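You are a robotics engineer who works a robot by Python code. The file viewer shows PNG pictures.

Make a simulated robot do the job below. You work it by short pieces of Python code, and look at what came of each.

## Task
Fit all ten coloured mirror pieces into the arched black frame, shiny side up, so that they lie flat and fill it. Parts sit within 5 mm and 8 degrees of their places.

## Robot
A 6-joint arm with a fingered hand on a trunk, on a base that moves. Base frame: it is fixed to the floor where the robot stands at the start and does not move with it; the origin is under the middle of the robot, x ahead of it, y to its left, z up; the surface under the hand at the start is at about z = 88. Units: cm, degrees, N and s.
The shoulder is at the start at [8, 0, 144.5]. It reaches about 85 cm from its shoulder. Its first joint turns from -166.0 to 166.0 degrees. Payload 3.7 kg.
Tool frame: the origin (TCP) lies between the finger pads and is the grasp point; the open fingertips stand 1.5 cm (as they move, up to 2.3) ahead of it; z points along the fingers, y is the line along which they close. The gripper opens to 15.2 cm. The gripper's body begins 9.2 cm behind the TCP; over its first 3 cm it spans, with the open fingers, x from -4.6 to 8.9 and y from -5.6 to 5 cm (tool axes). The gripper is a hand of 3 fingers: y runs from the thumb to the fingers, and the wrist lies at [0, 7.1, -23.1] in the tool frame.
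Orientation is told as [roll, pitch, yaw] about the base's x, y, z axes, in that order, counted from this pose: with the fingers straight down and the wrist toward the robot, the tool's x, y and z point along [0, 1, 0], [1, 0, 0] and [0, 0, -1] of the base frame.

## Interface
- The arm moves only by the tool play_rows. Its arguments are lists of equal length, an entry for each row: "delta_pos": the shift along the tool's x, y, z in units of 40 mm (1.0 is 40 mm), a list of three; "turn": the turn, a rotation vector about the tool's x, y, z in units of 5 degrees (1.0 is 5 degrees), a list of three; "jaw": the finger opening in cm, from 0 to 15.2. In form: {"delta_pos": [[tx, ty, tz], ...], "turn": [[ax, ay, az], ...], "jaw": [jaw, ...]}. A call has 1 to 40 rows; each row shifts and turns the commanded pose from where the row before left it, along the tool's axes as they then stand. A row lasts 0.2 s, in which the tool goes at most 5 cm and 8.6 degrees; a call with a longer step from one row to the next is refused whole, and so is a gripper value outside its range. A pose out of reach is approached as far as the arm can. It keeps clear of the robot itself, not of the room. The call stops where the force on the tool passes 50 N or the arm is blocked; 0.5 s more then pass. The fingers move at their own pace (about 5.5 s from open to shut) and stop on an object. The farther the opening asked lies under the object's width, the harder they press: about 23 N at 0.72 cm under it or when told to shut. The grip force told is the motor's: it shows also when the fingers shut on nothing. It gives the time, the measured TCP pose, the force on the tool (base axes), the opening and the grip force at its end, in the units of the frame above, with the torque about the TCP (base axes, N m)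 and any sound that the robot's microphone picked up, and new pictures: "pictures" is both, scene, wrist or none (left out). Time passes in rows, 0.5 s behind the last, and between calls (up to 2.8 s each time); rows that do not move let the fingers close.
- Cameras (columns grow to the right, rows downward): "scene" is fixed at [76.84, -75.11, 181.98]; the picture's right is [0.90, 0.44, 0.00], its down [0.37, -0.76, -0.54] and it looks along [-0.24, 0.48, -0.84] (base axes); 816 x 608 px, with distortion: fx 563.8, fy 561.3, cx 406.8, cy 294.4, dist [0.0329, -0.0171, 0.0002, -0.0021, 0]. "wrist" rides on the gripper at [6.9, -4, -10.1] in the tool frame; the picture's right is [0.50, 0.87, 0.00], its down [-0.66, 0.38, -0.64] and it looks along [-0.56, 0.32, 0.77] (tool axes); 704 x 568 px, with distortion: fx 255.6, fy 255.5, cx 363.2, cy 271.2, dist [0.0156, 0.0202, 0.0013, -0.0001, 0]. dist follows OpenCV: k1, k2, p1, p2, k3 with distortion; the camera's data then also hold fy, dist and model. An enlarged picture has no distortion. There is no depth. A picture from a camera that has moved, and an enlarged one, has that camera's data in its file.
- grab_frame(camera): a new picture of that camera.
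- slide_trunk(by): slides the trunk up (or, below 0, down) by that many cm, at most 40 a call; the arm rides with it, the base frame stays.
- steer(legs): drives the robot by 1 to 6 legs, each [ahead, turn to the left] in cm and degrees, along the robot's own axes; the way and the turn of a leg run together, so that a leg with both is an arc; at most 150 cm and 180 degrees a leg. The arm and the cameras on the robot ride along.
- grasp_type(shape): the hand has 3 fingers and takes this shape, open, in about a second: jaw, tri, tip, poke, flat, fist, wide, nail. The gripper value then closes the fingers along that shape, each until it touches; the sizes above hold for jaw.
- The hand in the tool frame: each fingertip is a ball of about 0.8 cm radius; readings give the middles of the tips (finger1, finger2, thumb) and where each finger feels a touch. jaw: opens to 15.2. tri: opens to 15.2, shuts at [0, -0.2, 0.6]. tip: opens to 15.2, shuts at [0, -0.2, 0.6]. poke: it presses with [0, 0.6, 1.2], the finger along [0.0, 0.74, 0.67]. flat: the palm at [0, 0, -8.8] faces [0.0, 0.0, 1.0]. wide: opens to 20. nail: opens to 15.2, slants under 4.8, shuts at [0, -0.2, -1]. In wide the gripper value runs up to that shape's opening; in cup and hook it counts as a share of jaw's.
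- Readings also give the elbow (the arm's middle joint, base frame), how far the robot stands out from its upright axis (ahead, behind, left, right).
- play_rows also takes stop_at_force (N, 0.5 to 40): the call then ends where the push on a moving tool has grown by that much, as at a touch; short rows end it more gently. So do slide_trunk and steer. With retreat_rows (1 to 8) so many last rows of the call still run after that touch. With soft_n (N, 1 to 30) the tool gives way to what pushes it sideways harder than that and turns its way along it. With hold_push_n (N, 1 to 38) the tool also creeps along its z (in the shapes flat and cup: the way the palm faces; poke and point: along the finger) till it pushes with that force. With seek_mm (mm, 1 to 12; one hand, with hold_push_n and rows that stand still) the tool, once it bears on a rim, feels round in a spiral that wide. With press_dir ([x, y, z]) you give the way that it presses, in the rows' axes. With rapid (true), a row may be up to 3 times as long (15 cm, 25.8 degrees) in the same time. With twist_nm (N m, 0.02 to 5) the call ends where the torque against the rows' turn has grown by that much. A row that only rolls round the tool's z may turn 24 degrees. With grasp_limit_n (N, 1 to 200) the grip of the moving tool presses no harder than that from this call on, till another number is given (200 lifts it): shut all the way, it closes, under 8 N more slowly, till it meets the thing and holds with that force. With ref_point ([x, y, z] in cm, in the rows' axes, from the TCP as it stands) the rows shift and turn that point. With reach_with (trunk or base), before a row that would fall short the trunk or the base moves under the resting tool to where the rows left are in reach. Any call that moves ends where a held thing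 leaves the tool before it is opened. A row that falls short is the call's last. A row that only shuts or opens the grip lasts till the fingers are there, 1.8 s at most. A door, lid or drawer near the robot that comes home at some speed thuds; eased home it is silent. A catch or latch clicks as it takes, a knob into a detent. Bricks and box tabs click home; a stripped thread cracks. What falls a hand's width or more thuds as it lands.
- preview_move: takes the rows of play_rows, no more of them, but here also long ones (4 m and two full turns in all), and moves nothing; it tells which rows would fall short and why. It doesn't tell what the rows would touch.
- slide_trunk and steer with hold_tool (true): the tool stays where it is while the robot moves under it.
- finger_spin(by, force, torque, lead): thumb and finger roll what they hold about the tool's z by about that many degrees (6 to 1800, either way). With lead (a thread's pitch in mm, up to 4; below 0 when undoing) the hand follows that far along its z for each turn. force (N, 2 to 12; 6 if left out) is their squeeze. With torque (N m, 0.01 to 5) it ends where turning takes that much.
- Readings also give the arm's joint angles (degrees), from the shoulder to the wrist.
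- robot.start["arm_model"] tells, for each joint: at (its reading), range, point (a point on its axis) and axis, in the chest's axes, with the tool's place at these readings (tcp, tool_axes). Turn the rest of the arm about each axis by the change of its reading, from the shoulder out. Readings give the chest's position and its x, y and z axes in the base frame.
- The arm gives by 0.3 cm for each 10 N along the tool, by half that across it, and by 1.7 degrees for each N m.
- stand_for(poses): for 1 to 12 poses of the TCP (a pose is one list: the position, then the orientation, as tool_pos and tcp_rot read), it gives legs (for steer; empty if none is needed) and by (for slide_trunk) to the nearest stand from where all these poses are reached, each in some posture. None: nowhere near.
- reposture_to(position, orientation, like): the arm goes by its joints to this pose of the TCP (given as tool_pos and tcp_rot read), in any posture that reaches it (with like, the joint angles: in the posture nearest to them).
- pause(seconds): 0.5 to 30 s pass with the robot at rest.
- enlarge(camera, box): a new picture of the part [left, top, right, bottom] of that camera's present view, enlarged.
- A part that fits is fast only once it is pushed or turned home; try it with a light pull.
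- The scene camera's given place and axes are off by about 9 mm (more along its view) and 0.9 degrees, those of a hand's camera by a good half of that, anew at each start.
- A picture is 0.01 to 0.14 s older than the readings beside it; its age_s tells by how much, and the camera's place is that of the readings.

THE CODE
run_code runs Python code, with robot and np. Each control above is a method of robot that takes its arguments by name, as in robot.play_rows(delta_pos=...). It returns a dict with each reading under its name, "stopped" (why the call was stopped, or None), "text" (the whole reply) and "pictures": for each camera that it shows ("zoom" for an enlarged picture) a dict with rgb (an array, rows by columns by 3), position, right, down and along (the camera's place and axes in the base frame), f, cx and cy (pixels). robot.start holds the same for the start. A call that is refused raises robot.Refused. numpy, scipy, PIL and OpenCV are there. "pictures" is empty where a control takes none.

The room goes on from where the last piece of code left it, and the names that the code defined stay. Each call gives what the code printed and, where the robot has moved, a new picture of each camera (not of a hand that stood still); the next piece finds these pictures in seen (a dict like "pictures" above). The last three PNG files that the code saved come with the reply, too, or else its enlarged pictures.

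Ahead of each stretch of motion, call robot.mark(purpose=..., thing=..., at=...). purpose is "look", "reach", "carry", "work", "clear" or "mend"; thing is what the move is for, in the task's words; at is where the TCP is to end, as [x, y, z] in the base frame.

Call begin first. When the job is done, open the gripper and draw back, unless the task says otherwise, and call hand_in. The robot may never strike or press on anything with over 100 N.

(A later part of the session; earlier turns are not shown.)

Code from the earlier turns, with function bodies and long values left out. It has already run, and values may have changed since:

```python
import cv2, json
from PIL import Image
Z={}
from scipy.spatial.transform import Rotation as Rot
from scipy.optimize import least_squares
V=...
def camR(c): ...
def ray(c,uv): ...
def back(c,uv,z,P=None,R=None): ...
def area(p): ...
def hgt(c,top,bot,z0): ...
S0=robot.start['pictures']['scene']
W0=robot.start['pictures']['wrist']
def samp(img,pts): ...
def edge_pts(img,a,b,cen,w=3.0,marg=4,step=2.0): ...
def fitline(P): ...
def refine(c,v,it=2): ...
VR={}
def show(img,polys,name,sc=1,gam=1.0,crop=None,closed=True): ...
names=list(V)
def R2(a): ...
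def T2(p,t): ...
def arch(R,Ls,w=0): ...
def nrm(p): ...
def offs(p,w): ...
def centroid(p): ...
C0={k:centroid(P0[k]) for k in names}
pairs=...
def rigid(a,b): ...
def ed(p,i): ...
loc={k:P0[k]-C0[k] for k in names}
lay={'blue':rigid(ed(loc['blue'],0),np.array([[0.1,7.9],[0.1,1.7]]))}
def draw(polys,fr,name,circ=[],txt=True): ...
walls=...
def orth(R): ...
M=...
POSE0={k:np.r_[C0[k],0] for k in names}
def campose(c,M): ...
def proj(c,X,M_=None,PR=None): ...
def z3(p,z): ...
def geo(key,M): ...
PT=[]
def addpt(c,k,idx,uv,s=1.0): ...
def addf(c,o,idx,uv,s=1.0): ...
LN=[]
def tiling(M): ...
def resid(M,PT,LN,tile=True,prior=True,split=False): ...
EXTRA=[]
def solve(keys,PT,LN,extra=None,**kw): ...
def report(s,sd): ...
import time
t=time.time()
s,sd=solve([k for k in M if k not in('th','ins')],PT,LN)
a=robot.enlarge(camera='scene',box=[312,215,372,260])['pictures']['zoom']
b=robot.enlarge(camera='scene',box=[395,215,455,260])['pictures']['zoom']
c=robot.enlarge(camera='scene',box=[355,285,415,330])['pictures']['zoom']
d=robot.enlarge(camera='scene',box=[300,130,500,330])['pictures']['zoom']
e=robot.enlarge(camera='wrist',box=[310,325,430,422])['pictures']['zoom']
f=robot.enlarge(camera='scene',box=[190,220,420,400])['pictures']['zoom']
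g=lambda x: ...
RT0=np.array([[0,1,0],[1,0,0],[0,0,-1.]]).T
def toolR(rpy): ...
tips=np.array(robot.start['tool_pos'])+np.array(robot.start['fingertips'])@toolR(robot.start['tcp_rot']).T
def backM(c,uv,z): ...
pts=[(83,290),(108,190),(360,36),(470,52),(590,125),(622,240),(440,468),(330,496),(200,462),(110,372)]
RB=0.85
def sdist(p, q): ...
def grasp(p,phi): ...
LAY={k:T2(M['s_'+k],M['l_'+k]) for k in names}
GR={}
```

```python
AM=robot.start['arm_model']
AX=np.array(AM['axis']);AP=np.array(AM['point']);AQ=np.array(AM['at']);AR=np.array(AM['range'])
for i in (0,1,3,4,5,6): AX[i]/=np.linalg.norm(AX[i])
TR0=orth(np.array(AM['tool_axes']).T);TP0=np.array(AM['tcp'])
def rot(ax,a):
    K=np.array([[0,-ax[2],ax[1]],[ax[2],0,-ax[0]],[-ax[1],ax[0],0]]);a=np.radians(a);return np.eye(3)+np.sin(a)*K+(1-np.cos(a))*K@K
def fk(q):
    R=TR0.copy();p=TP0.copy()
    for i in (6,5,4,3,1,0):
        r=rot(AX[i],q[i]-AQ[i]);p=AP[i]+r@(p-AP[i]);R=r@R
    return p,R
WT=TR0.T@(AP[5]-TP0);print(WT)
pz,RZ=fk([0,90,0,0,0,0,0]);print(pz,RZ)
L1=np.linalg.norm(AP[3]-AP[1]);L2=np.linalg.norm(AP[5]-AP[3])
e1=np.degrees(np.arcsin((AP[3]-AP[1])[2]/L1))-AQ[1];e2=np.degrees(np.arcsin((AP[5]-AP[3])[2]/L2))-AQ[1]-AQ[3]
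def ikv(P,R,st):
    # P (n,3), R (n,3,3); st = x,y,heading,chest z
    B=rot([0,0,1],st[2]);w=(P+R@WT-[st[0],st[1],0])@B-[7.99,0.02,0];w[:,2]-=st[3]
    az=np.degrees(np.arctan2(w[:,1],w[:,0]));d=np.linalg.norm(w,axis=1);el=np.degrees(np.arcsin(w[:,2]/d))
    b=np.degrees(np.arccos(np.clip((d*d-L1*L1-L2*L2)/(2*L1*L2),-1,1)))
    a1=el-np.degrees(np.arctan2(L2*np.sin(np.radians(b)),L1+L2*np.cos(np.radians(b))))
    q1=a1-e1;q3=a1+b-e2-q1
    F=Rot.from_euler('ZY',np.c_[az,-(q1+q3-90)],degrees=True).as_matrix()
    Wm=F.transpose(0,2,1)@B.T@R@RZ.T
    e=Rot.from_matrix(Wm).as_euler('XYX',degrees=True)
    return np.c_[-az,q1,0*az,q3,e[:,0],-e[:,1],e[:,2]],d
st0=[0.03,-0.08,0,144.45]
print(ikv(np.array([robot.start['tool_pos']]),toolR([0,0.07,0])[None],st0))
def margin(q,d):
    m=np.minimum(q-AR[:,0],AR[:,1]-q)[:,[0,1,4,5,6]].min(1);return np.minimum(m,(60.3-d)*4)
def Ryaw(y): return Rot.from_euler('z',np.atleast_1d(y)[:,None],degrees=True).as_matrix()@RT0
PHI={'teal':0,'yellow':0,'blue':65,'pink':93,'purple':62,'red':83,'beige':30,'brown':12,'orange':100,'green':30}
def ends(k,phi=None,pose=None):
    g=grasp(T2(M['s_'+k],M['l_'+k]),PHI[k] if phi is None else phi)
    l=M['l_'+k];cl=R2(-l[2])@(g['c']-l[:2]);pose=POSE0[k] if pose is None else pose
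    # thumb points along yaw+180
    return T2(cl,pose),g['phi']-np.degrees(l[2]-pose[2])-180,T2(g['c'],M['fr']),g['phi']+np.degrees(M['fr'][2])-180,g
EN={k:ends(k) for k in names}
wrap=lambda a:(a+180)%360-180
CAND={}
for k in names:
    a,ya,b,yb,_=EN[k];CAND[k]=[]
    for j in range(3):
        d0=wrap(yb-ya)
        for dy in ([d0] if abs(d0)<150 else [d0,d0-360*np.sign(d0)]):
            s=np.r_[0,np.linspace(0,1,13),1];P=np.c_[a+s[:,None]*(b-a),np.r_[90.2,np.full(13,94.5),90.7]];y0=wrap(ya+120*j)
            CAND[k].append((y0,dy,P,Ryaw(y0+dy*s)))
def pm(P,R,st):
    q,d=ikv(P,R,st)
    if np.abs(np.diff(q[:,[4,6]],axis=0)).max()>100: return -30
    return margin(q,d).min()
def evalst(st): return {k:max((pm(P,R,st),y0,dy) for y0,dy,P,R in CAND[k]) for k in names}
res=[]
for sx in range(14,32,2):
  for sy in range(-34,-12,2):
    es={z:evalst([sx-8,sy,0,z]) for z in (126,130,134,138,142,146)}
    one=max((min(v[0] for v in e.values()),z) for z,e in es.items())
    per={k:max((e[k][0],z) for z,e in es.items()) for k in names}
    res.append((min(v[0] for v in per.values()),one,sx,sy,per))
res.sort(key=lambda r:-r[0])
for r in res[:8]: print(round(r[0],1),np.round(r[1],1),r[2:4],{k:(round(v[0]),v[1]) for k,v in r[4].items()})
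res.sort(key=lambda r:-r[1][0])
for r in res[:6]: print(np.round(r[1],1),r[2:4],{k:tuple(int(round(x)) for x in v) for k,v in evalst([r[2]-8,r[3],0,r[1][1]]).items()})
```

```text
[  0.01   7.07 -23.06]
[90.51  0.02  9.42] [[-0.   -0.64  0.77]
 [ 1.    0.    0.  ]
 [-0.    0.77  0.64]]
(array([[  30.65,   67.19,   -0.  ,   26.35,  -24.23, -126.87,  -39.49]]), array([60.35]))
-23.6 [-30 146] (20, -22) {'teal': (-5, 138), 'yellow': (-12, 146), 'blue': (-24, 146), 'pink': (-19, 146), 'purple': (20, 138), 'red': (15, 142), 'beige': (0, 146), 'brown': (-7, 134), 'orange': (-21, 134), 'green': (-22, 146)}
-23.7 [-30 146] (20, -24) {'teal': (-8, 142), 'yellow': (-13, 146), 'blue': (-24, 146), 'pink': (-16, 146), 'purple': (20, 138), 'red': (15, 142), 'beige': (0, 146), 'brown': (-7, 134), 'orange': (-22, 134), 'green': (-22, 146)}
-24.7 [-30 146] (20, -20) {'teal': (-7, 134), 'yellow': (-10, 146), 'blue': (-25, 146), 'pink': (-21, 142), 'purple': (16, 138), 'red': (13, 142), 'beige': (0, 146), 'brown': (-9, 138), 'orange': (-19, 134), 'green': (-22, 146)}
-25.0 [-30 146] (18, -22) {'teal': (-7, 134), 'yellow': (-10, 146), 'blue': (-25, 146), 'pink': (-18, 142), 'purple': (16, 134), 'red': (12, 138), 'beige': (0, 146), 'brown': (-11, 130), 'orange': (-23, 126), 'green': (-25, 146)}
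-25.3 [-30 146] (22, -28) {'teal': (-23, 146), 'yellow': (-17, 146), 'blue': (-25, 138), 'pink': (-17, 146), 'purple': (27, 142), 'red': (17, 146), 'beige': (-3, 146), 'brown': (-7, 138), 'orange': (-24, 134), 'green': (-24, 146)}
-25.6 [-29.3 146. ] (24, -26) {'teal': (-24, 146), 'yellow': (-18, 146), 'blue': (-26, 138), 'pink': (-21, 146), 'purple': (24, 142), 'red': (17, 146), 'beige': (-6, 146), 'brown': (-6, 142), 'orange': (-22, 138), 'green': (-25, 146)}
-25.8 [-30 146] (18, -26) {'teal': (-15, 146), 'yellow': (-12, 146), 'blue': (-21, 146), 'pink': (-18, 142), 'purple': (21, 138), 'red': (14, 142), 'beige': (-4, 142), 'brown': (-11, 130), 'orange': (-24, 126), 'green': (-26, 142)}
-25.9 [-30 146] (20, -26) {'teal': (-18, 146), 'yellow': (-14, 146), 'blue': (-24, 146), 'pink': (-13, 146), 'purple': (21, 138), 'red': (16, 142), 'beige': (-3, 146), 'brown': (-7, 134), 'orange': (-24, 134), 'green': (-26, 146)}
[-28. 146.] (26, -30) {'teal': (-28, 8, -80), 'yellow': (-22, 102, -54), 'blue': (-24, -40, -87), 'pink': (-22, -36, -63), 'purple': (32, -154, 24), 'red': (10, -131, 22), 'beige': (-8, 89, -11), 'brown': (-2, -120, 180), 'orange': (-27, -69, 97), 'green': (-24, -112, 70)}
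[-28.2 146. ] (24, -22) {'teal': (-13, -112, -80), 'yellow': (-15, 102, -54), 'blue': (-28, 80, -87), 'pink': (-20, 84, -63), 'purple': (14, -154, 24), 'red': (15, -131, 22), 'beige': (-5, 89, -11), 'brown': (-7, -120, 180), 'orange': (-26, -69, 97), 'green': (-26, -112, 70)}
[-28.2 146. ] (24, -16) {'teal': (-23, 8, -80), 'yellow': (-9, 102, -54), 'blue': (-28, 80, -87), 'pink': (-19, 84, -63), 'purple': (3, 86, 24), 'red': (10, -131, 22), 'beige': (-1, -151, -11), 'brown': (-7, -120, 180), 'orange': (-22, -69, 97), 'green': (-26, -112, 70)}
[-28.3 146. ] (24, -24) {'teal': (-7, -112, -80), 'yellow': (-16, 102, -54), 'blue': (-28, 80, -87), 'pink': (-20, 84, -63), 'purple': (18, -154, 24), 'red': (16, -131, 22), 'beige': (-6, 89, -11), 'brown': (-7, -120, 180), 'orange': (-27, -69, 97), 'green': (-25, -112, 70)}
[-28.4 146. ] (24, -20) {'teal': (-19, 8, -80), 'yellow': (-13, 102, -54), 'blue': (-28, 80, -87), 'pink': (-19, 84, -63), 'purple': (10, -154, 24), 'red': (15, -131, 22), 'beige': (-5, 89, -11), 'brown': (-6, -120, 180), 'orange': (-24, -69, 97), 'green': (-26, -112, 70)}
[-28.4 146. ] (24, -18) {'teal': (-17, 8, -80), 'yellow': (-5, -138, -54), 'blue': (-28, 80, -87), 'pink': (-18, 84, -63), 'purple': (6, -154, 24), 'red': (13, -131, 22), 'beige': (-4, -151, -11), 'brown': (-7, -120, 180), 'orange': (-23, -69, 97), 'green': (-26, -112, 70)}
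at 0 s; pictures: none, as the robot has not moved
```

```python
PHS={'teal':[0,60],'yellow':[-7,-3,0,4,8],'blue':[60,65,70,74],'pink':[85,90,95,100,105],'purple':[47,55,62,70,78],'red':[22,80,84,88],'beige':[26,30,35],'brown':[5,10,15,20],'orange':[30,92,96,100,105],'green':[30]}
EP=[];ER=[];EI=[]
for k in names:
    for ph in PHS[k]:
        a,ya,b,yb,_=ends(k,ph)
        for j in range(3):
            EP+=[np.r_[a,90.2],np.r_[a,92.5],np.r_[b,93.],np.r_[b,90.7]];ER+=list(Ryaw(np.array([ya,ya,yb,yb])+120*j));EI.append((k,ph,j))
EP=np.array(EP);ER=np.array(ER);EK=np.array([e[0] for e in EI])
def evalst(st):
    q,d=ikv(EP,ER,st);m=np.minimum(np.minimum(q-AR[:,0],AR[:,1]-q)[:,[1,4,5,6]].min(1),(60.6-d)*6).reshape(-1,4)
    q=q.reshape(-1,4,7);return m[:,:2].min(1),m[:,2:].min(1),q[:,0,6],q[:,3,6]
ZS=np.array([120,124,128,132,135,138,141,144,147])
res=[]
for sx in range(6,34,1):
  for sy in range(-44,0,2):
    E=np.array([evalst([sx-8,sy,0,z]) for z in ZS])
    mm=np.minimum(E[:,0],E[:,1]);free=np.minimum(E[:,0].max(0),E[:,1].max(0))
    one=np.array([mm[:,EK==k].max(1) for k in names]);fr_=np.array([free[EK==k].max() for k in names])
    res.append((sx,sy,one.min(0).max(),ZS[one.min(0).argmax()],one.max(1),fr_))
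print(names)
for key in (lambda r:-r[2],lambda r:-r[4].min(),lambda r:-r[5].min()):
    for r in sorted(res,key=key)[:8]: print(r[0],r[1],round(r[2],1),r[3],r[4].round(),r[5].round())
    print()
```

```text
['teal', 'yellow', 'blue', 'pink', 'purple', 'red', 'beige', 'brown', 'orange', 'green']
33 -20 -0.2 141 [22.  8.  4. 26. 38. 30.  6.  9. 12. 15.] [22.  8. 15. 30. 38. 30.  6.  9. 12. 15.]
32 -20 -0.2 141 [21.  6.  3. 24. 38. 29.  5. 10. 13. 12.] [21.  6. 16. 27. 38. 29.  5. 10. 13. 12.]
31 -22 -0.4 141 [21.  6.  6. 26. 37. 26.  7.  9. 15. 11.] [21.  6. 17. 31. 37. 26.  7.  9. 15. 11.]
31 -20 -0.5 141 [20.  5.  3. 24. 38. 29.  4. 11. 13. 14.] [20.  5. 17. 28. 38. 29.  4. 11. 13. 14.]
29 -20 -1.2 138 [20.  4.  2. 21. 39. 28.  1. 13. 15. 11.] [20.  4. 16. 26. 39. 28.  1. 13. 15. 13.]
32 -22 -1.2 141 [21.  6.  6. 26. 36. 26.  8.  8. 14. 12.] [21.  6. 16. 30. 36. 26.  8.  8. 14. 12.]
33 -22 -1.2 144 [21.  5.  6. 28. 36. 27. 10.  7. 13. 12.] [21.  5. 16. 29. 36. 27. 10.  7. 13. 12.]
28 -20 -1.6 138 [21.  3.  0. 19. 36. 28.  0. 15. 15. 12.] [21.  3. 17. 27. 39. 28.  0. 15. 17. 12.]

31 -24 -6.3 138 [24. 12.  8. 28. 37. 22. 10.  8. 16.  7.] [24. 12. 17. 30. 37. 22. 10.  8. 16.  9.]
32 -24 -4.1 141 [23. 12.  9. 29. 36. 23. 12.  7. 16. 11.] [23. 12. 17. 31. 36. 23. 12.  7. 16. 11.]
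30 -24 -5.4 138 [25. 12.  8. 26. 37. 22.  9.  9. 15.  7.] [25. 12. 17. 32. 37. 22.  9.  9. 17. 10.]
29 -24 -7.1 138 [26. 12.  6. 26. 38. 22.  8. 10. 13.  6.] [26. 12. 17. 32. 38. 22.  8. 10. 18.  7.]
31 -22 -0.4 141 [21.  6.  6. 26. 37. 26.  7.  9. 15. 11.] [21.  6. 17. 31. 37. 26.  7.  9. 15. 11.]
33 -24 -3.8 141 [22. 12.  8. 28. 36. 23. 13.  6. 15.  9.] [22. 12. 16. 31. 36. 23. 13.  6. 15.  9.]
32 -22 -1.2 141 [21.  6.  6. 26. 36. 26.  8.  8. 14. 12.] [21.  6. 16. 30. 36. 26.  8.  8. 14. 12.]
33 -22 -1.2 144 [21.  5.  6. 28. 36. 27. 10.  7. 13. 12.] [21.  5. 16. 29. 36. 27. 10.  7. 13. 12.]

30 -24 -5.4 138 [25. 12.  8. 26. 37. 22.  9.  9. 15.  7.] [25. 12. 17. 32. 37. 22.  9.  9. 17. 10.]
31 -24 -6.3 138 [24. 12.  8. 28. 37. 22. 10.  8. 16.  7.] [24. 12. 17. 30. 37. 22. 10.  8. 16.  9.]
30 -26 -11.0 135 [24. 16.  9. 29. 39. 19. 12.  7. 14.  1.] [24. 16. 16. 32. 39. 19. 12.  7. 19.  8.]
29 -24 -7.1 138 [26. 12.  6. 26. 38. 22.  8. 10. 13.  6.] [26. 12. 17. 32. 38. 22.  8. 10. 18.  7.]
28 -24 -7.4 135 [26. 12.  6. 24. 38. 21.  7. 11. 14.  2.] [26. 12. 19. 30. 38. 21.  7. 11. 19.  9.]
32 -24 -4.1 141 [23. 12.  9. 29. 36. 23. 12.  7. 16. 11.] [23. 12. 17. 31. 36. 23. 12.  7. 16. 11.]
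33 -20 -0.2 141 [22.  8.  4. 26. 38. 30.  6.  9. 12. 15.] [22.  8. 15. 30. 38. 30.  6.  9. 12. 15.]
31 -26 -8.2 138 [23. 15. 10. 30. 38. 19. 13.  6. 15.  5.] [23. 15. 17. 32. 38. 19. 13.  6. 18.  6.]
at 0 s; pictures: none, as the robot has not moved
```

```python
e=backM(S0,[(170,510),(499,165)],88.1)[:,:2];t=(e[1]-e[0])/np.linalg.norm(e[1]-e[0]);TN=np.array([t[1],-t[0]]);TO=e[0]@TN;print(e,TN,TO)
def listopt(bx,by,h,thr=2):
    E=np.array([evalst([bx,by,h,z]) for z in ZS]);print(ZS)
    for i,(k,ph,j) in enumerate(EI):
        mm=np.minimum(E[:,0,i],E[:,1,i])
        if mm.max()>thr:
            a,ya,b,yb,_=ends(k,ph);z=mm.argmax()
            print(k,ph,j,'yaw %d -> %d'%(wrap(ya+120*j),wrap(yb+120*j)),'q6 %d -> %d'%(E[z,2,i],E[z,3,i]),np.clip(mm,-9,99).round().astype(int))
listopt(22,-23,0)
```

```text
[[ 36.68 -73.17]
 [ 55.85  20.94]] [ 0.98 -0.2 ] 50.54499195115798
[120 124 128 132 135 138 141 144 147]
teal 60 2 yaw -171 -> 107 q6 89 -> -114 [-9 -9 -5  2  7 12 16 21 24]
yellow -7 0 yaw -145 -> 160 q6 81 -> -161 [-9 -9 -9 -5 -1  3  6  8  9]
yellow -3 0 yaw -141 -> 164 q6 78 -> -167 [-9 -9 -9 -7 -3  1  2  3  4]
blue 60 2 yaw -165 -> 107 q6 89 -> -99 [-9 -9 -9 -9 -7 -2  3  3 -7]
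blue 65 2 yaw -160 -> 112 q6 91 -> -107 [-9 -9 -9 -9 -4  1  6 -1 -9]
blue 70 2 yaw -155 -> 117 q6 85 -> -111 [-9 -9 -9 -7 -2  4  4 -5 -9]
blue 74 2 yaw -151 -> 121 q6 86 -> -119 [-9 -9 -9 -5  0  6  1 -8 -9]
pink 85 2 yaw -164 -> 132 q6 108 -> -125 [-9 -9 -3  5 10 16 22 23 13]
pink 90 2 yaw -159 -> 137 q6 108 -> -133 [-9 -9 -1  7 13 19 24 21 11]
pink 95 2 yaw -154 -> 142 q6 103 -> -138 [-9 -8  0  8 15 21 27 18  8]
pink 100 2 yaw -149 -> 147 q6 98 -> -143 [-9 -7  1 10 16 20 24 15  5]
pink 105 2 yaw -144 -> 152 q6 94 -> -148 [-9 -7  2  9 13 18 21 12  2]
purple 47 0 yaw -168 -> -145 q6 124 -> 125 [-9 -5  2  9 15 20 26 31 37]
purple 47 2 yaw 71 -> 94 q6 -92 -> -96 [-9 -9 -9 -5  0  4  8 13 18]
purple 55 0 yaw -160 -> -137 q6 116 -> 117 [-9 -7 -1  6 11 16 22 27 32]
purple 55 2 yaw 79 -> 102 q6 -99 -> -103 [-9 -9 -6 -1  4  8 13 18 23]
purple 62 0 yaw -153 -> -130 q6 109 -> 111 [-9 -9 -3  3  8 13 18 23 28]
purple 62 2 yaw 86 -> 109 q6 -105 -> -109 [-9 -9 -4  2  7 12 17 22 27]
purple 70 0 yaw -145 -> -122 q6 101 -> 104 [-9 -9 -6  0  4  9 14 18 23]
purple 70 2 yaw 94 -> 117 q6 -113 -> -116 [-9 -7 -1  6 11 16 21 26 31]
purple 78 0 yaw -137 -> -114 q6 94 -> 97 [-9 -9 -9 -4  0  5  9 14 19]
purple 78 2 yaw 102 -> 125 q6 -121 -> -124 [-9 -5  2  9 14 20 25 31 36]
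red 22 0 yaw 167 -> -170 q6 -130 -> 146 [-9 -9 -1  8 15 17 19 21 24]
red 80 0 yaw -134 -> -112 q6 152 -> 89 [-9 -9 -9 -7 -3  1  6 10 15]
red 84 0 yaw -130 -> -108 q6 146 -> 86 [-9 -9 -9 -9 -5 -1  3  8 12]
red 88 0 yaw -126 -> -104 q6 141 -> 82 [-9 -9 -9 -9 -7 -4  1  5 10]
red 88 2 yaw 113 -> 135 q6 -82 -> -143 [-9 -9 -9 -9 -9 -9 -5 -1  4]
beige 26 0 yaw -154 -> -166 q6 -163 -> 148 [-9 -7  0  2  3  4  5  6  7]
beige 30 0 yaw -150 -> -162 q6 -169 -> 144 [-9 -7 -2 -1 -1  0  1  1  2]
brown 5 2 yaw -127 -> 52 q6 145 -> -57 [-9 -9 -9 -9 -9 -9 -8 -3  3]
brown 10 2 yaw -122 -> 57 q6 139 -> -62 [-9 -9 -9 -9 -9 -9 -5  0  5]
brown 15 2 yaw -117 -> 62 q6 133 -> -67 [-9 -9 -9 -9 -9 -7 -3  2  7]
brown 20 2 yaw -112 -> 67 q6 128 -> -71 [-9 -9 -9 -9 -9 -5  0  4 10]
orange 30 0 yaw 101 -> -162 q6 -74 -> 160 [-9 -6 -1  4  6 -1 -8 -9 -9]
orange 92 0 yaw 163 -> -100 q6 -122 -> 90 [-9 -9 -9 -5 -1  3  7 12 16]
orange 96 0 yaw 167 -> -96 q6 -127 -> 87 [-9 -9 -9 -7 -3  1  5 10 14]
orange 100 0 yaw 171 -> -92 q6 -132 -> 83 [-9 -9 -9 -9 -5 -1  3  8 12]
orange 105 0 yaw 176 -> -87 q6 -139 -> 79 [-9 -9 -9 -9 -8 -4  1  5 10]
green 30 0 yaw 127 -> -162 q6 -82 -> 143 [-9 -9 -4  6  8  1 -7 -9 -9]
at 0 s; pictures: none, as the robot has not moved
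```

```python
DY=np.array([wrap(EN[k][3]-EN[k][1]) for k in EK])
SX=np.arange(8,35,2);SY=np.arange(-66,14,3)
MAP=np.zeros((2,len(names),len(SX),len(SY)))
for ix,sx in enumerate(SX):
  for iy,sy in enumerate(SY):
    E=np.array([evalst([sx-8,sy,0,z]) for z in ZS])
    w=(EP+ER@WT)[:,:2]-[sx,sy];az=np.degrees(np.arctan2(w[:,1],w[:,0])).reshape(-1,4);yw=np.degrees(np.arctan2(ER[:,1,1],ER[:,0,1])).reshape(-1,4)
    dy=wrap(yw[:,3]-az[:,3])+az[:,3]-wrap(yw[:,0]-az[:,0])-az[:,0];ok=np.abs(dy)<190
    mm=np.where(ok,np.minimum(E[:,0],E[:,1]).max(0),-99);free=np.where(ok,np.minimum(E[:,0].max(0),E[:,1].max(0)),-99)
    for i,k in enumerate(names): MAP[:,i,ix,iy]=mm[EK==k].max(),free[EK==k].max()
print('y from',SY[0],'to',SY[-1],'step 3')
for grp in (range(5),range(5,10)):
    print('   '+' '.join(names[i].ljust(len(SY)) for i in grp))
    for ix,sx in enumerate(SX):
        print('%2d '%sx+' '.join(''.join('#' if MAP[0,i,ix,iy]>3 else '+' if MAP[1,i,ix,iy]>3 else '.' for iy in range(len(SY))) for i in grp))
cnt=(MAP[1]>3).sum(0);print(SY);print(cnt)
```

```text
y from -66 to 12 step 3
   teal                        yellow                      blue                        pink                        purple                     
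 8 ........................... ...............+++......... ........................... ........................... ...#############...........
10 ........................... .............##++++........ ........................... ........................... ..###############..........
12 ........................... .............##+++++....... ........................... ........................... .#################.........
14 ..........#................ ...............#++++....... ........................... ........................... ###################........
16 ...........##.............. ................+++++...... ........................... ........................... ####################.......
18 ...........#..+............ .................++++...... ........................... ........................... #####################......
20 ............#.............. ................++++++..... ........................... ........................... ######################.....
22 ........................... ................+#++++..... ......#.................... +.......................... #######################....
24 ........................... ................###++++.... ...+##..................... +#......................... #######################....
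26 ........................... ................###++++.... ....#...................... ........................... ########################...
28 ........................... ................####+++.... .++##...................... ........................... ########################+..
30 ........................... ................####++++... ..###...................... ........................... #########################..
32 ........................... ...............#####++++... .+##....................... ........................... #########################..
34 ........................... ...............#####++++... .+##....................... ........................... ##########################.
   red                         beige                       brown                       orange                      green                      
 8 ....################+...... .............############.. ........................... ........................... ...........................
10 ....#################+..... ..............############. ........................... ........................... ...........................
12 ....###################+... ..............############. ........................... ........................... ...........................
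14 ....+###################... ......+.......############# ........................... ........................... ...........................
16 ...######################.. ......+.......############# ........................... ........................... ...........................
18 ...##+###################+. .....++...+..############## ..............######....... ........................... ...........................
20 ..+#######################. .....##+++....############# .............#########..... ........................... ...........................
22 .+########################. ....###++.....############# ............###########+... ........................... ...........................
24 .+########################. ....####.....##.########### ..........+.############+.. ........................... ...........................
26 +#########################+ ...+####....#....########## .........+##############++. ........................... ...........................
28 +########.################# ...######........########## .........+###############++ ...................+.+..... ...........................
30 +#######..################# ...######........########## .......++++##############++ ....................++#.... ...........................
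32 +######....################ ..+######.........######### ........++++.#############+ .....................###+.. ...........................
34 #######.....############### ..#######.........######### .........++...############# ......................##+++ ...........................
[-66 -63 -60 -57 -54 -51 -48 -45 -42 -39 -36 -33 -30 -27 -24 -21 -18 -15 -12  -9  -6  -3   0   3   6   9  12]
[[0 0 0 1 2 2 2 2 2 2 2 2 2 3 3 4 3 3 2 2 2 1 1 1 1 0 0]
 [0 0 1 1 2 2 2 2 2 2 2 2 2 3 4 4 4 3 3 2 2 2 1 1 1 1 0]
 [0 1 1 1 2 2 2 2 2 2 2 2 2 3 4 4 4 4 3 3 2 2 2 2 1 1 0]
 [1 1 1 1 2 2 3 2 2 2 3 2 2 2 3 4 4 4 4 3 2 2 2 2 1 1 1]
 [1 1 1 2 2 2 3 2 2 2 2 3 3 2 3 3 4 4 4 4 3 2 2 2 2 1 1]
 [1 1 1 2 2 3 3 2 2 2 3 3 2 3 5 4 4 5 5 5 4 2 2 2 2 2 1]
 [1 1 2 2 2 3 3 3 3 3 2 2 3 3 4 4 5 5 5 5 5 5 2 2 2 2 1]
 [2 2 2 2 3 3 4 3 3 2 2 2 3 3 4 4 5 5 5 5 5 5 4 3 2 2 1]
 [2 3 2 3 4 4 3 3 2 2 3 2 3 4 4 3 5 5 5 5 5 5 5 3 3 2 1]
 [2 2 2 3 4 3 3 3 2 3 3 3 4 3 3 3 4 5 5 5 5 5 5 4 3 3 2]
 [2 3 3 4 4 3 3 3 3 2 3 3 3 3 3 3 4 5 5 6 5 6 5 4 4 3 3]
 [2 2 3 4 4 3 3 4 3 2 3 3 3 3 3 3 4 5 5 5 6 6 6 5 4 3 3]
 [2 3 4 4 3 3 3 2 3 2 2 3 2 3 3 4 4 4 5 5 5 6 6 6 5 3 3]
 [2 3 4 4 3 3 3 2 2 2 2 1 2 2 3 4 4 4 5 5 5 5 6 6 5 5 4]]
at 0 s; pictures: none, as the robot has not moved
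```

```python
for s_ in ((30,-19),(28,-20),(30,-15)):
    print(s_);listopt(s_[0]-8,s_[1],0,4)
a,ya,b,yb,_=ends('blue',70)
print(robot.stand_for(poses=[[a[0],a[1],90.2,0,0,-155],[b[0],b[1],90.7,0,0,117],[71.2,12.2,90.2,0,0,127]])['text'])
```

```text
(30, -19)
[120 124 128 132 135 138 141 144 147]
teal 60 2 yaw -171 -> 107 q6 93 -> -128 [-9 -9 -2  5 11 16 21 14  4]
yellow 8 0 yaw -130 -> 175 q6 67 -> 165 [-9 -9 -9 -9 -6 -2  3  6  5]
pink 85 2 yaw -164 -> 132 q6 111 -> -138 [-9 -9 -1  7 14 20 17  8 -2]
pink 90 2 yaw -159 -> 137 q6 106 -> -142 [-9 -8  1  9 15 22 14  5 -5]
pink 95 2 yaw -154 -> 142 q6 101 -> -147 [-9 -7  2 11 17 19 11  2 -8]
pink 100 2 yaw -149 -> 147 q6 96 -> -152 [-9 -6  3 12 15 16  8 -1 -9]
pink 105 2 yaw -144 -> 152 q6 91 -> -157 [-9 -6  4  9 11 12  4 -4 -9]
purple 47 0 yaw -168 -> -145 q6 119 -> 119 [-9 -6  1  8 13 18 23 28 34]
purple 47 2 yaw 71 -> 94 q6 -94 -> -101 [-9 -9 -7 -1  3  8 12 17 22]
purple 55 0 yaw -160 -> -137 q6 110 -> 112 [-9 -8 -2  4  9 14 19 24 29]
purple 55 2 yaw 79 -> 102 q6 -101 -> -108 [-9 -9 -3  2  7 12 17 22 27]
purple 62 0 yaw -153 -> -130 q6 104 -> 106 [-9 -9 -4  1  6 11 15 20 25]
purple 62 2 yaw 86 -> 109 q6 -108 -> -114 [-9 -7 -1  5 10 15 20 26 31]
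purple 70 0 yaw -145 -> -122 q6 96 -> 99 [-9 -9 -7 -2  2  6 11 16 21]
purple 70 2 yaw 94 -> 117 q6 -116 -> -122 [-9 -5  2  9 14 19 25 30 35]
purple 78 0 yaw -137 -> -114 q6 88 -> 92 [-9 -9 -9 -6 -2  2  7 11 16]
purple 78 2 yaw 102 -> 125 q6 -125 -> -130 [-9 -3  4 12 17 23 28 34 39]
red 22 0 yaw 167 -> -170 q6 -138 -> 139 [-9 -9  0 10 17 22 25 27 30]
red 80 0 yaw -134 -> -112 q6 141 -> 84 [-9 -9 -9 -8 -5 -1  4  8 13]
red 84 0 yaw -130 -> -108 q6 136 -> 81 [-9 -9 -9 -9 -7 -3  1  6 11]
red 84 2 yaw 109 -> 131 q6 -84 -> -144 [-9 -9 -9 -9 -9 -9 -4  1  5]
red 88 0 yaw -126 -> -104 q6 131 -> 77 [-9 -9 -9 -9 -9 -5 -1  4  8]
red 88 2 yaw 113 -> 135 q6 -87 -> -150 [-9 -9 -9 -9 -9 -6 -2  3  8]
brown 5 2 yaw -127 -> 52 q6 140 -> -61 [-9 -9 -9 -9 -9 -9 -4  1  6]
brown 10 2 yaw -122 -> 57 q6 134 -> -66 [-9 -9 -9 -9 -9 -6 -2  3  8]
brown 15 2 yaw -117 -> 62 q6 129 -> -70 [-9 -9 -9 -9 -8 -4  1  5 11]
brown 20 2 yaw -112 -> 67 q6 124 -> -75 [-9 -9 -9 -9 -5 -1  3  8 13]
orange 30 0 yaw 101 -> -162 q6 -77 -> 153 [-9 -7 -3  2  7 10  2 -7 -9]
orange 92 0 yaw 163 -> -100 q6 -129 -> 85 [-9 -9 -9 -8 -4  0  4  9 14]
orange 96 0 yaw 167 -> -96 q6 -134 -> 82 [-9 -9 -9 -9 -6 -2  2  7 12]
orange 100 0 yaw 171 -> -92 q6 -139 -> 79 [-9 -9 -9 -9 -8 -4  0  5 10]
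orange 105 0 yaw 176 -> -87 q6 -146 -> 74 [-9 -9 -9 -9 -9 -6 -2  3  8]
green 30 0 yaw 127 -> -162 q6 -86 -> 134 [-9 -9 -5  4 10 15  8  0 -9]
(28, -20)
[120 124 128 132 135 138 141 144 147]
teal 60 2 yaw -171 -> 107 q6 95 -> -125 [-9 -8 -2  5 11 16 21 17  7]
pink 85 2 yaw -164 -> 132 q6 112 -> -136 [-9 -7  0  8 14 19 14  5 -4]
pink 90 2 yaw -159 -> 137 q6 107 -> -141 [-9 -6  2 10 16 19 11  2 -7]
pink 95 2 yaw -154 -> 142 q6 106 -> -148 [-9 -5  3 11 17 16  8 -1 -9]
pink 100 2 yaw -149 -> 147 q6 101 -> -153 [-9 -5  4 13 17 13  5 -4 -9]
pink 105 2 yaw -144 -> 152 q6 96 -> -157 [-9 -4  5 10 13 10  2 -7 -9]
purple 47 0 yaw -168 -> -145 q6 121 -> 121 [-9 -3  3 10 15 20 25 30 36]
purple 47 2 yaw 71 -> 94 q6 -91 -> -99 [-9 -9 -6 -1  3  8 12 17 21]
purple 55 0 yaw -160 -> -137 q6 112 -> 113 [-9 -5  1  7 11 16 21 26 31]
purple 55 2 yaw 79 -> 102 q6 -98 -> -106 [-9 -8 -3  3  7 12 17 22 25]
purple 62 0 yaw -153 -> -130 q6 105 -> 107 [-9 -7 -2  4  8 13 18 23 28]
purple 62 2 yaw 86 -> 109 q6 -105 -> -112 [-9 -6  0  6 11 16 20 25 29]
purple 70 0 yaw -145 -> -122 q6 97 -> 100 [-9 -9 -5  0  4  9 13 18 23]
purple 70 2 yaw 94 -> 117 q6 -113 -> -119 [-9 -3  3  9 14 19 25 30 33]
purple 78 0 yaw -137 -> -114 q6 89 -> 93 [-9 -9 -8 -3  1  5  9 14 18]
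purple 78 2 yaw 102 -> 125 q6 -121 -> -128 [-7 -1  5 12 18 23 28 34 36]
red 22 0 yaw 167 -> -170 q6 -138 -> 142 [-9 -8  1 11 18 21 23 25 28]
red 80 0 yaw -134 -> -112 q6 143 -> 85 [-9 -9 -9 -6 -2  2  6 11 16]
red 84 0 yaw -130 -> -108 q6 138 -> 82 [-9 -9 -9 -8 -4  0  4  8 13]
red 84 2 yaw 109 -> 131 q6 -84 -> -141 [-9 -9 -9 -9 -9 -8 -3  1  6]
red 88 0 yaw -126 -> -104 q6 133 -> 78 [-9 -9 -9 -9 -7 -3  2  6 11]
red 88 2 yaw 113 -> 135 q6 -88 -> -147 [-9 -9 -9 -9 -9 -6 -1  4  8]
brown 5 2 yaw -127 -> 52 q6 139 -> -57 [-9 -9 -9 -9 -9 -7 -3  3  9]
brown 10 2 yaw -122 -> 57 q6 134 -> -62 [-9 -9 -9 -9 -9 -5  0  5 11]
brown 15 2 yaw -117 -> 62 q6 128 -> -67 [-9 -9 -9 -9 -7 -3  2  7 13]
brown 20 2 yaw -112 -> 67 q6 123 -> -71 [-9 -9 -9 -8 -4  0  4  9 15]
orange 30 0 yaw 101 -> -162 q6 -81 -> 158 [-7 -3  2  7  5 -2 -9 -9 -9]
orange 92 0 yaw 163 -> -100 q6 -126 -> 86 [-9 -9 -9 -5 -1  3  7 12 14]
orange 96 0 yaw 167 -> -96 q6 -131 -> 82 [-9 -9 -9 -7 -3  1  5 10 15]
orange 100 0 yaw 171 -> -92 q6 -137 -> 79 [-9 -9 -9 -9 -5 -1  3  8 13]
orange 105 0 yaw 176 -> -87 q6 -144 -> 74 [-9 -9 -9 -9 -7 -4  1  5 10]
green 30 0 yaw 127 -> -162 q6 -87 -> 141 [-9 -9 -3  5 12  5 -3 -9 -9]
(30, -15)
[120 124 128 132 135 138 141 144 147]
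teal 60 2 yaw -171 -> 107 q6 95 -> -140 [-9 -6  1  9 14 11  3 -6 -9]
yellow 0 0 yaw -138 -> 167 q6 71 -> 166 [-9 -9 -7 -2  2  3  5  0 -9]
yellow 4 0 yaw -134 -> 171 q6 67 -> 161 [-9 -9 -9 -4  0  5  7 -2 -9]
yellow 8 0 yaw -130 -> 175 q6 64 -> 157 [-9 -9 -9 -6 -1  3  5 -4 -9]
pink 85 2 yaw -164 -> 132 q6 108 -> -147 [-9 -7  2 10 15  8  0 -9 -9]
pink 90 2 yaw -159 -> 137 q6 107 -> -154 [-9 -6  3 11 11  4 -3 -9 -9]
pink 95 2 yaw -154 -> 142 q6 102 -> -158 [-9 -5  4 11  8  1 -6 -9 -9]
pink 100 2 yaw -149 -> 147 q6 96 -> -163 [-9 -5  4  7  5 -2 -9 -9 -9]
purple 47 0 yaw -168 -> -145 q6 113 -> 114 [-9 -6  0  6 11 16 21 26 28]
purple 47 2 yaw 71 -> 94 q6 -100 -> -109 [-9 -9 -3  2  7 11 16 21 18]
purple 55 0 yaw -160 -> -137 q6 105 -> 107 [-9 -8 -3  3  7 12 17 22 23]
purple 55 2 yaw 79 -> 102 q6 -107 -> -116 [-9 -6  0  6 11 15 20 25 22]
purple 62 0 yaw -153 -> -130 q6 97 -> 100 [-9 -9 -5  0  4  9 13 18 19]
purple 62 2 yaw 86 -> 109 q6 -114 -> -123 [-9 -4  2  9 14 19 24 29 25]
purple 70 0 yaw -145 -> -122 q6 95 -> 98 [-9 -9 -9 -4  0  4  9 13 13]
purple 70 2 yaw 94 -> 117 q6 -123 -> -131 [-8 -2  5 12 17 22 28 33 29]
purple 78 0 yaw -137 -> -114 q6 87 -> 91 [-9 -9 -9 -8 -4  0  5  9  8]
purple 78 2 yaw 102 -> 125 q6 -127 -> -136 [-7  0  7 14 20 25 28 30 32]
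red 22 0 yaw 167 -> -170 q6 -147 -> 133 [-9 -9  1 11 13 16 18 20 22]
red 80 0 yaw -134 -> -112 q6 131 -> 79 [-9 -9 -9 -9 -6 -2  2  7 12]
red 80 2 yaw 105 -> 127 q6 -87 -> -145 [-9 -9 -9 -9 -9 -7 -2  3  8]
red 84 0 yaw -130 -> -108 q6 126 -> 75 [-9 -9 -9 -9 -8 -4  0  5 10]
red 84 2 yaw 109 -> 131 q6 -90 -> -150 [-9 -9 -9 -9 -9 -5  0  5 10]
red 88 0 yaw -126 -> -104 q6 122 -> 72 [-9 -9 -9 -9 -9 -6 -2  3  8]
red 88 2 yaw 113 -> 135 q6 -93 -> -156 [-9 -9 -9 -9 -7 -2  3  8 13]
brown 5 2 yaw -127 -> 52 q6 135 -> -64 [-9 -9 -9 -9 -9 -5 -1  4 10]
brown 10 2 yaw -122 -> 57 q6 129 -> -69 [-9 -9 -9 -9 -7 -3  2  7 12]
brown 15 2 yaw -117 -> 62 q6 124 -> -74 [-9 -9 -9 -8 -4  0  4  9 15]
brown 20 2 yaw -112 -> 67 q6 119 -> -78 [-9 -9 -9 -5 -1  3  7 12 17]
orange 30 0 yaw 101 -> -162 q6 -78 -> 145 [-9 -7 -3  2  6 11 11  2 -8]
orange 92 0 yaw 163 -> -100 q6 -135 -> 80 [-9 -9 -9 -9 -6 -2  2  7 12]
orange 96 0 yaw 167 -> -96 q6 -140 -> 77 [-9 -9 -9 -9 -8 -4  0  5 10]
orange 100 0 yaw 171 -> -92 q6 -146 -> 73 [-9 -9 -9 -9 -9 -6 -2  3  8]
orange 105 0 yaw 176 -> -87 q6 -153 -> 69 [-9 -9 -9 -9 -9 -8 -4  1  6]
green 30 0 yaw 127 -> -162 q6 -88 -> 125 [-9 -9 -6  2  8 12 17 14  4]
legs: None
by: None
at 0 s; pictures: scene, wrist
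```

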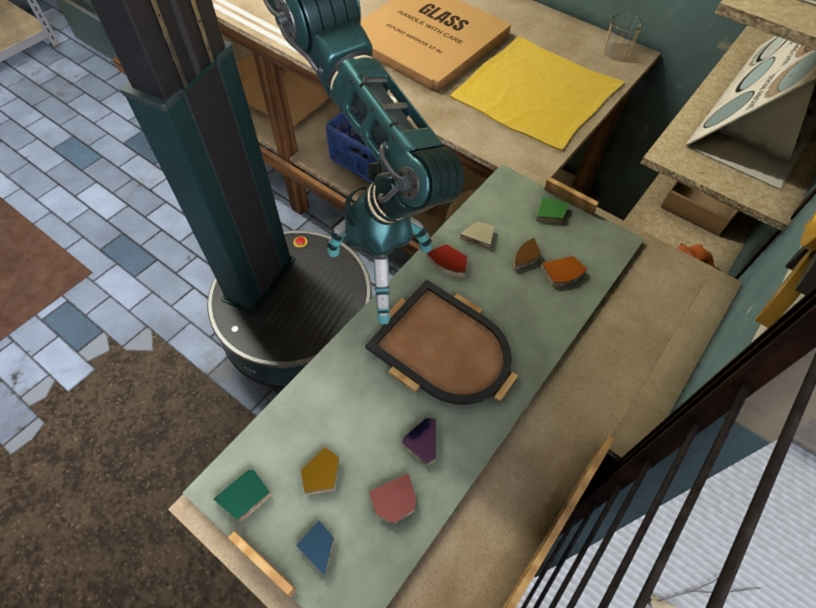

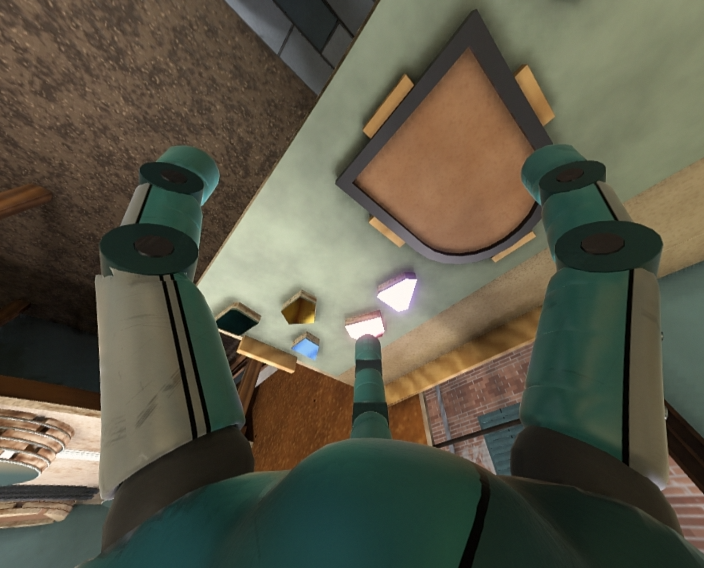

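```python
robot.mark(purpose='reach',thing='blue mirror piece',at=[60.3,-67.5,90.2])
r=robot.steer(legs=[[0,-42]]);print(r['text'])
```

```text
time_s: 2.5
tool_pos: [18.38, -57.22, 109.34]
tcp_rot: [0.1, 0.2, -42.1]
ft_force: [-0.3, 0.5, 0.5]
ft_torque: [-0.02, 0.0, -0.02]
gripper_width: 15.19
finger_force: 0.1
shape: jaw
fingertips: [[7.35, 4.19, 0.59], [-7.25, 4.27, 0.65], [0.03, -8.35, 0.69]]
joint angles: [30.7, 77.2, 0.0, 2.9, -21.1, -114.6, -33.6]
elbow: [16.01, -37.85, 140.45]
trunk travel left (down, up): [-80.6, 3.4]
robot x, y, heading: [-0.05, -0.34, -42.0]
stands out: [65.1, 26.8, 30.4, 38.7]
chest position: [0.08, -0.05, 144.44]
chest axes: [[0.7426, -0.6698, -0.0003], [0.6698, 0.7426, -0.0004], [0.0005, 0.0001, 1.0]]
at 3 s; pictures: scene, wrist
```

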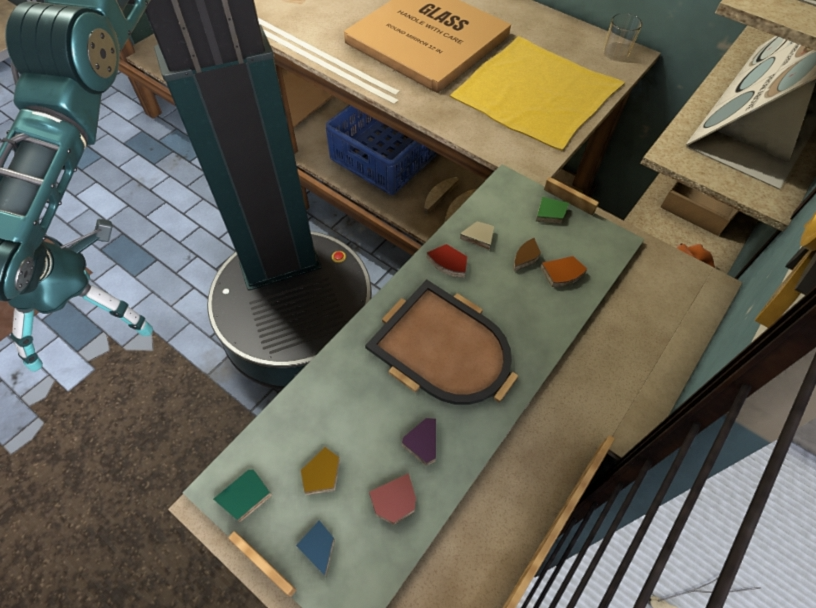

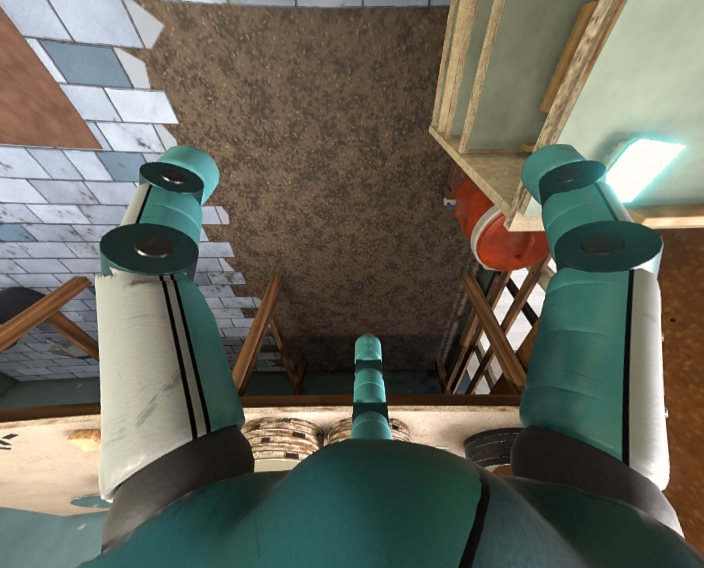

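```python
def shot(cam,box=None,name=None,st=None,r=None):
    c=(robot.enlarge(camera=cam,box=[int(x) for x in box])['pictures']['zoom'] if box is not None else robot.grab_frame(camera=cam)['pictures'][cam])
    c['cam']=cam
    if st: c['st']=st;c['tcp']=np.array(r['tool_pos'])
    if name: Z[name]=c
    return c
w=shot('wrist');z=shot('wrist',[400,0,660,240],'cab')
print('floor corner',backM(w,[(430,129),(450,0)],0)[:,:2]@TN,'top edge',backM(w,[(626,0),(513,230)],88.1)[:,:2]@TN)
show(z['rgb'],[],'cab',2,0.8);
Z['red2']=shot('scene',[400,223,496,295]);print(Z['red2']['cx'],Z['red']['cx'])
vr,rs=refine(Z['red2'],VR['red']);print(vr-VR['red'],rs)
show(shot('scene',[95,285,175,345],'tipD')['rgb'],[],'tipD',1,0.8);RD=r
```

```text
floor corner [57.22 57.49] top edge [50.72 50.17]
62.6 62.6
[[ 0.05  0.01]
 [ 0.01  0.  ]
 [ 0.   -0.01]
 [-0.02  0.01]
 [-0.12 -0.06]
 [ 0.04  0.01]
 [-0.1  -0.09]
 [ 0.01 -0.13]] [0.02 0.05 0.04 0.05 0.02 0.04 0.02 0.01]
at 3 s; pictures: cab.png, tipD.png
```

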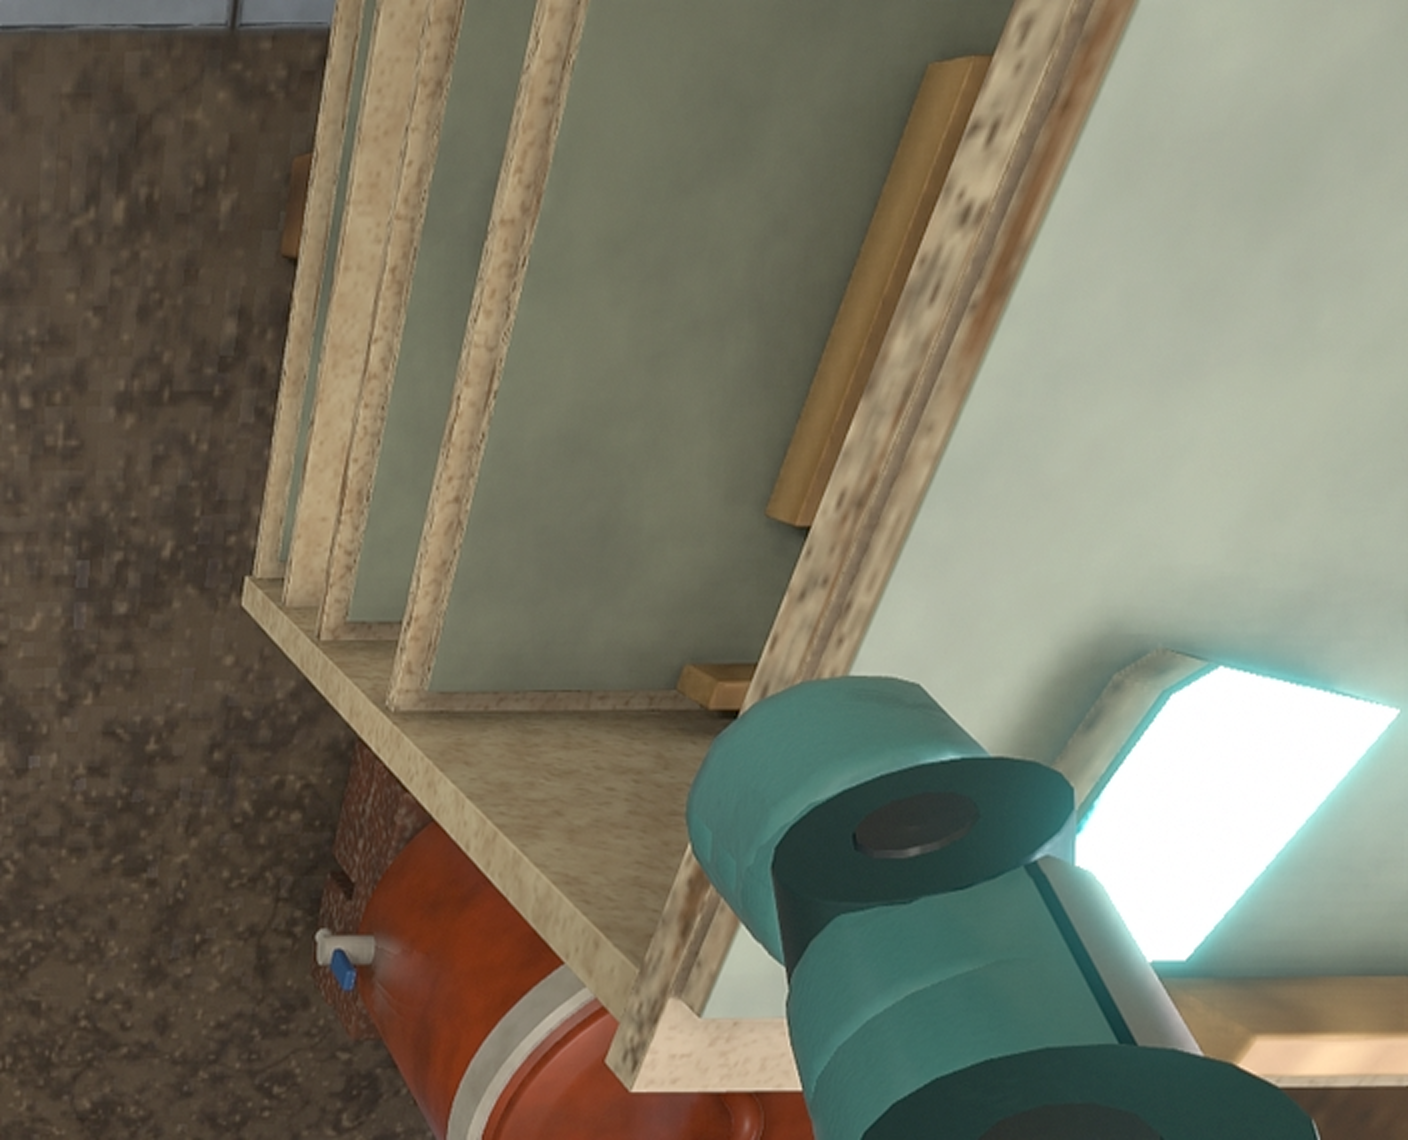

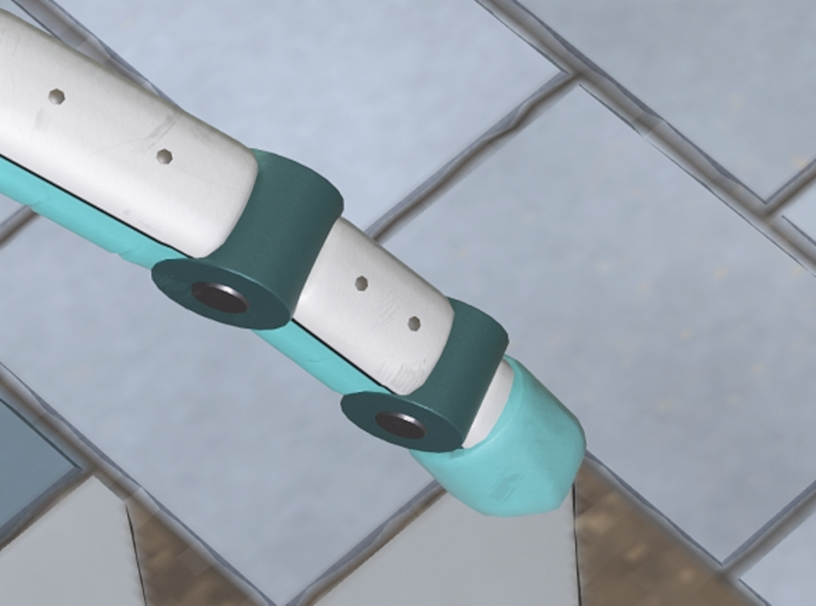

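```python
TT=np.array([-TN[1],TN[0]]);B=np.array([TN,TT]).T
c=Z['cab'];print('cam',campose(c,M)[0][:2]@B)
print('top corner',backM(c,[(316,546)],88.1)[:,:2]@B,'under',[ (h,backM(c,[(304,530)],h)[0,:2]@B) for h in (86,85,84,83)])
for h in (0,5,10,20,30): print(h,'panel foot',backM(c,[(121,302),(122,288)],h)[:,:2]@B,'block',backM(c,[(141,127),(147,77)],h)[:,:2]@B)
for h in (84,80,76): print(h,backM(c,[(309,512),(319,483)],h)[:,:2]@B)
```

```text
cam [ 29.26 -44.14]
top corner [[ 49.66 -63.28]] under [(86, array([ 49.91, -63.43])), (85, array([ 50.52, -64.01])), (84, array([ 51.14, -64.59])), (83, array([ 51.76, -65.17]))]
0 panel foot [[ 56.86 -68.29]
 [ 56.72 -66.18]] block [[ 56.36 -45.23]
 [ 56.28 -39.77]]
5 panel foot [[ 55.71 -67.28]
 [ 55.57 -65.26]] block [[ 55.23 -45.19]
 [ 55.15 -39.95]]
10 panel foot [[ 54.55 -66.27]
 [ 54.42 -64.33]] block [[ 54.09 -45.14]
 [ 54.02 -40.13]]
20 panel foot [[ 52.24 -64.25]
 [ 52.12 -62.49]] block [[ 51.82 -45.05]
 [ 51.76 -40.5 ]]
30 panel foot [[ 49.93 -62.23]
 [ 49.82 -60.64]] block [[ 49.55 -44.96]
 [ 49.5  -40.87]]
84 [[ 51.03 -63.31]
 [ 50.97 -61.36]]
80 [[ 53.48 -65.47]
 [ 53.42 -63.3 ]]
76 [[ 55.94 -67.64]
 [ 55.87 -65.24]]
at 3 s; pictures: none, as the robot has not moved
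```

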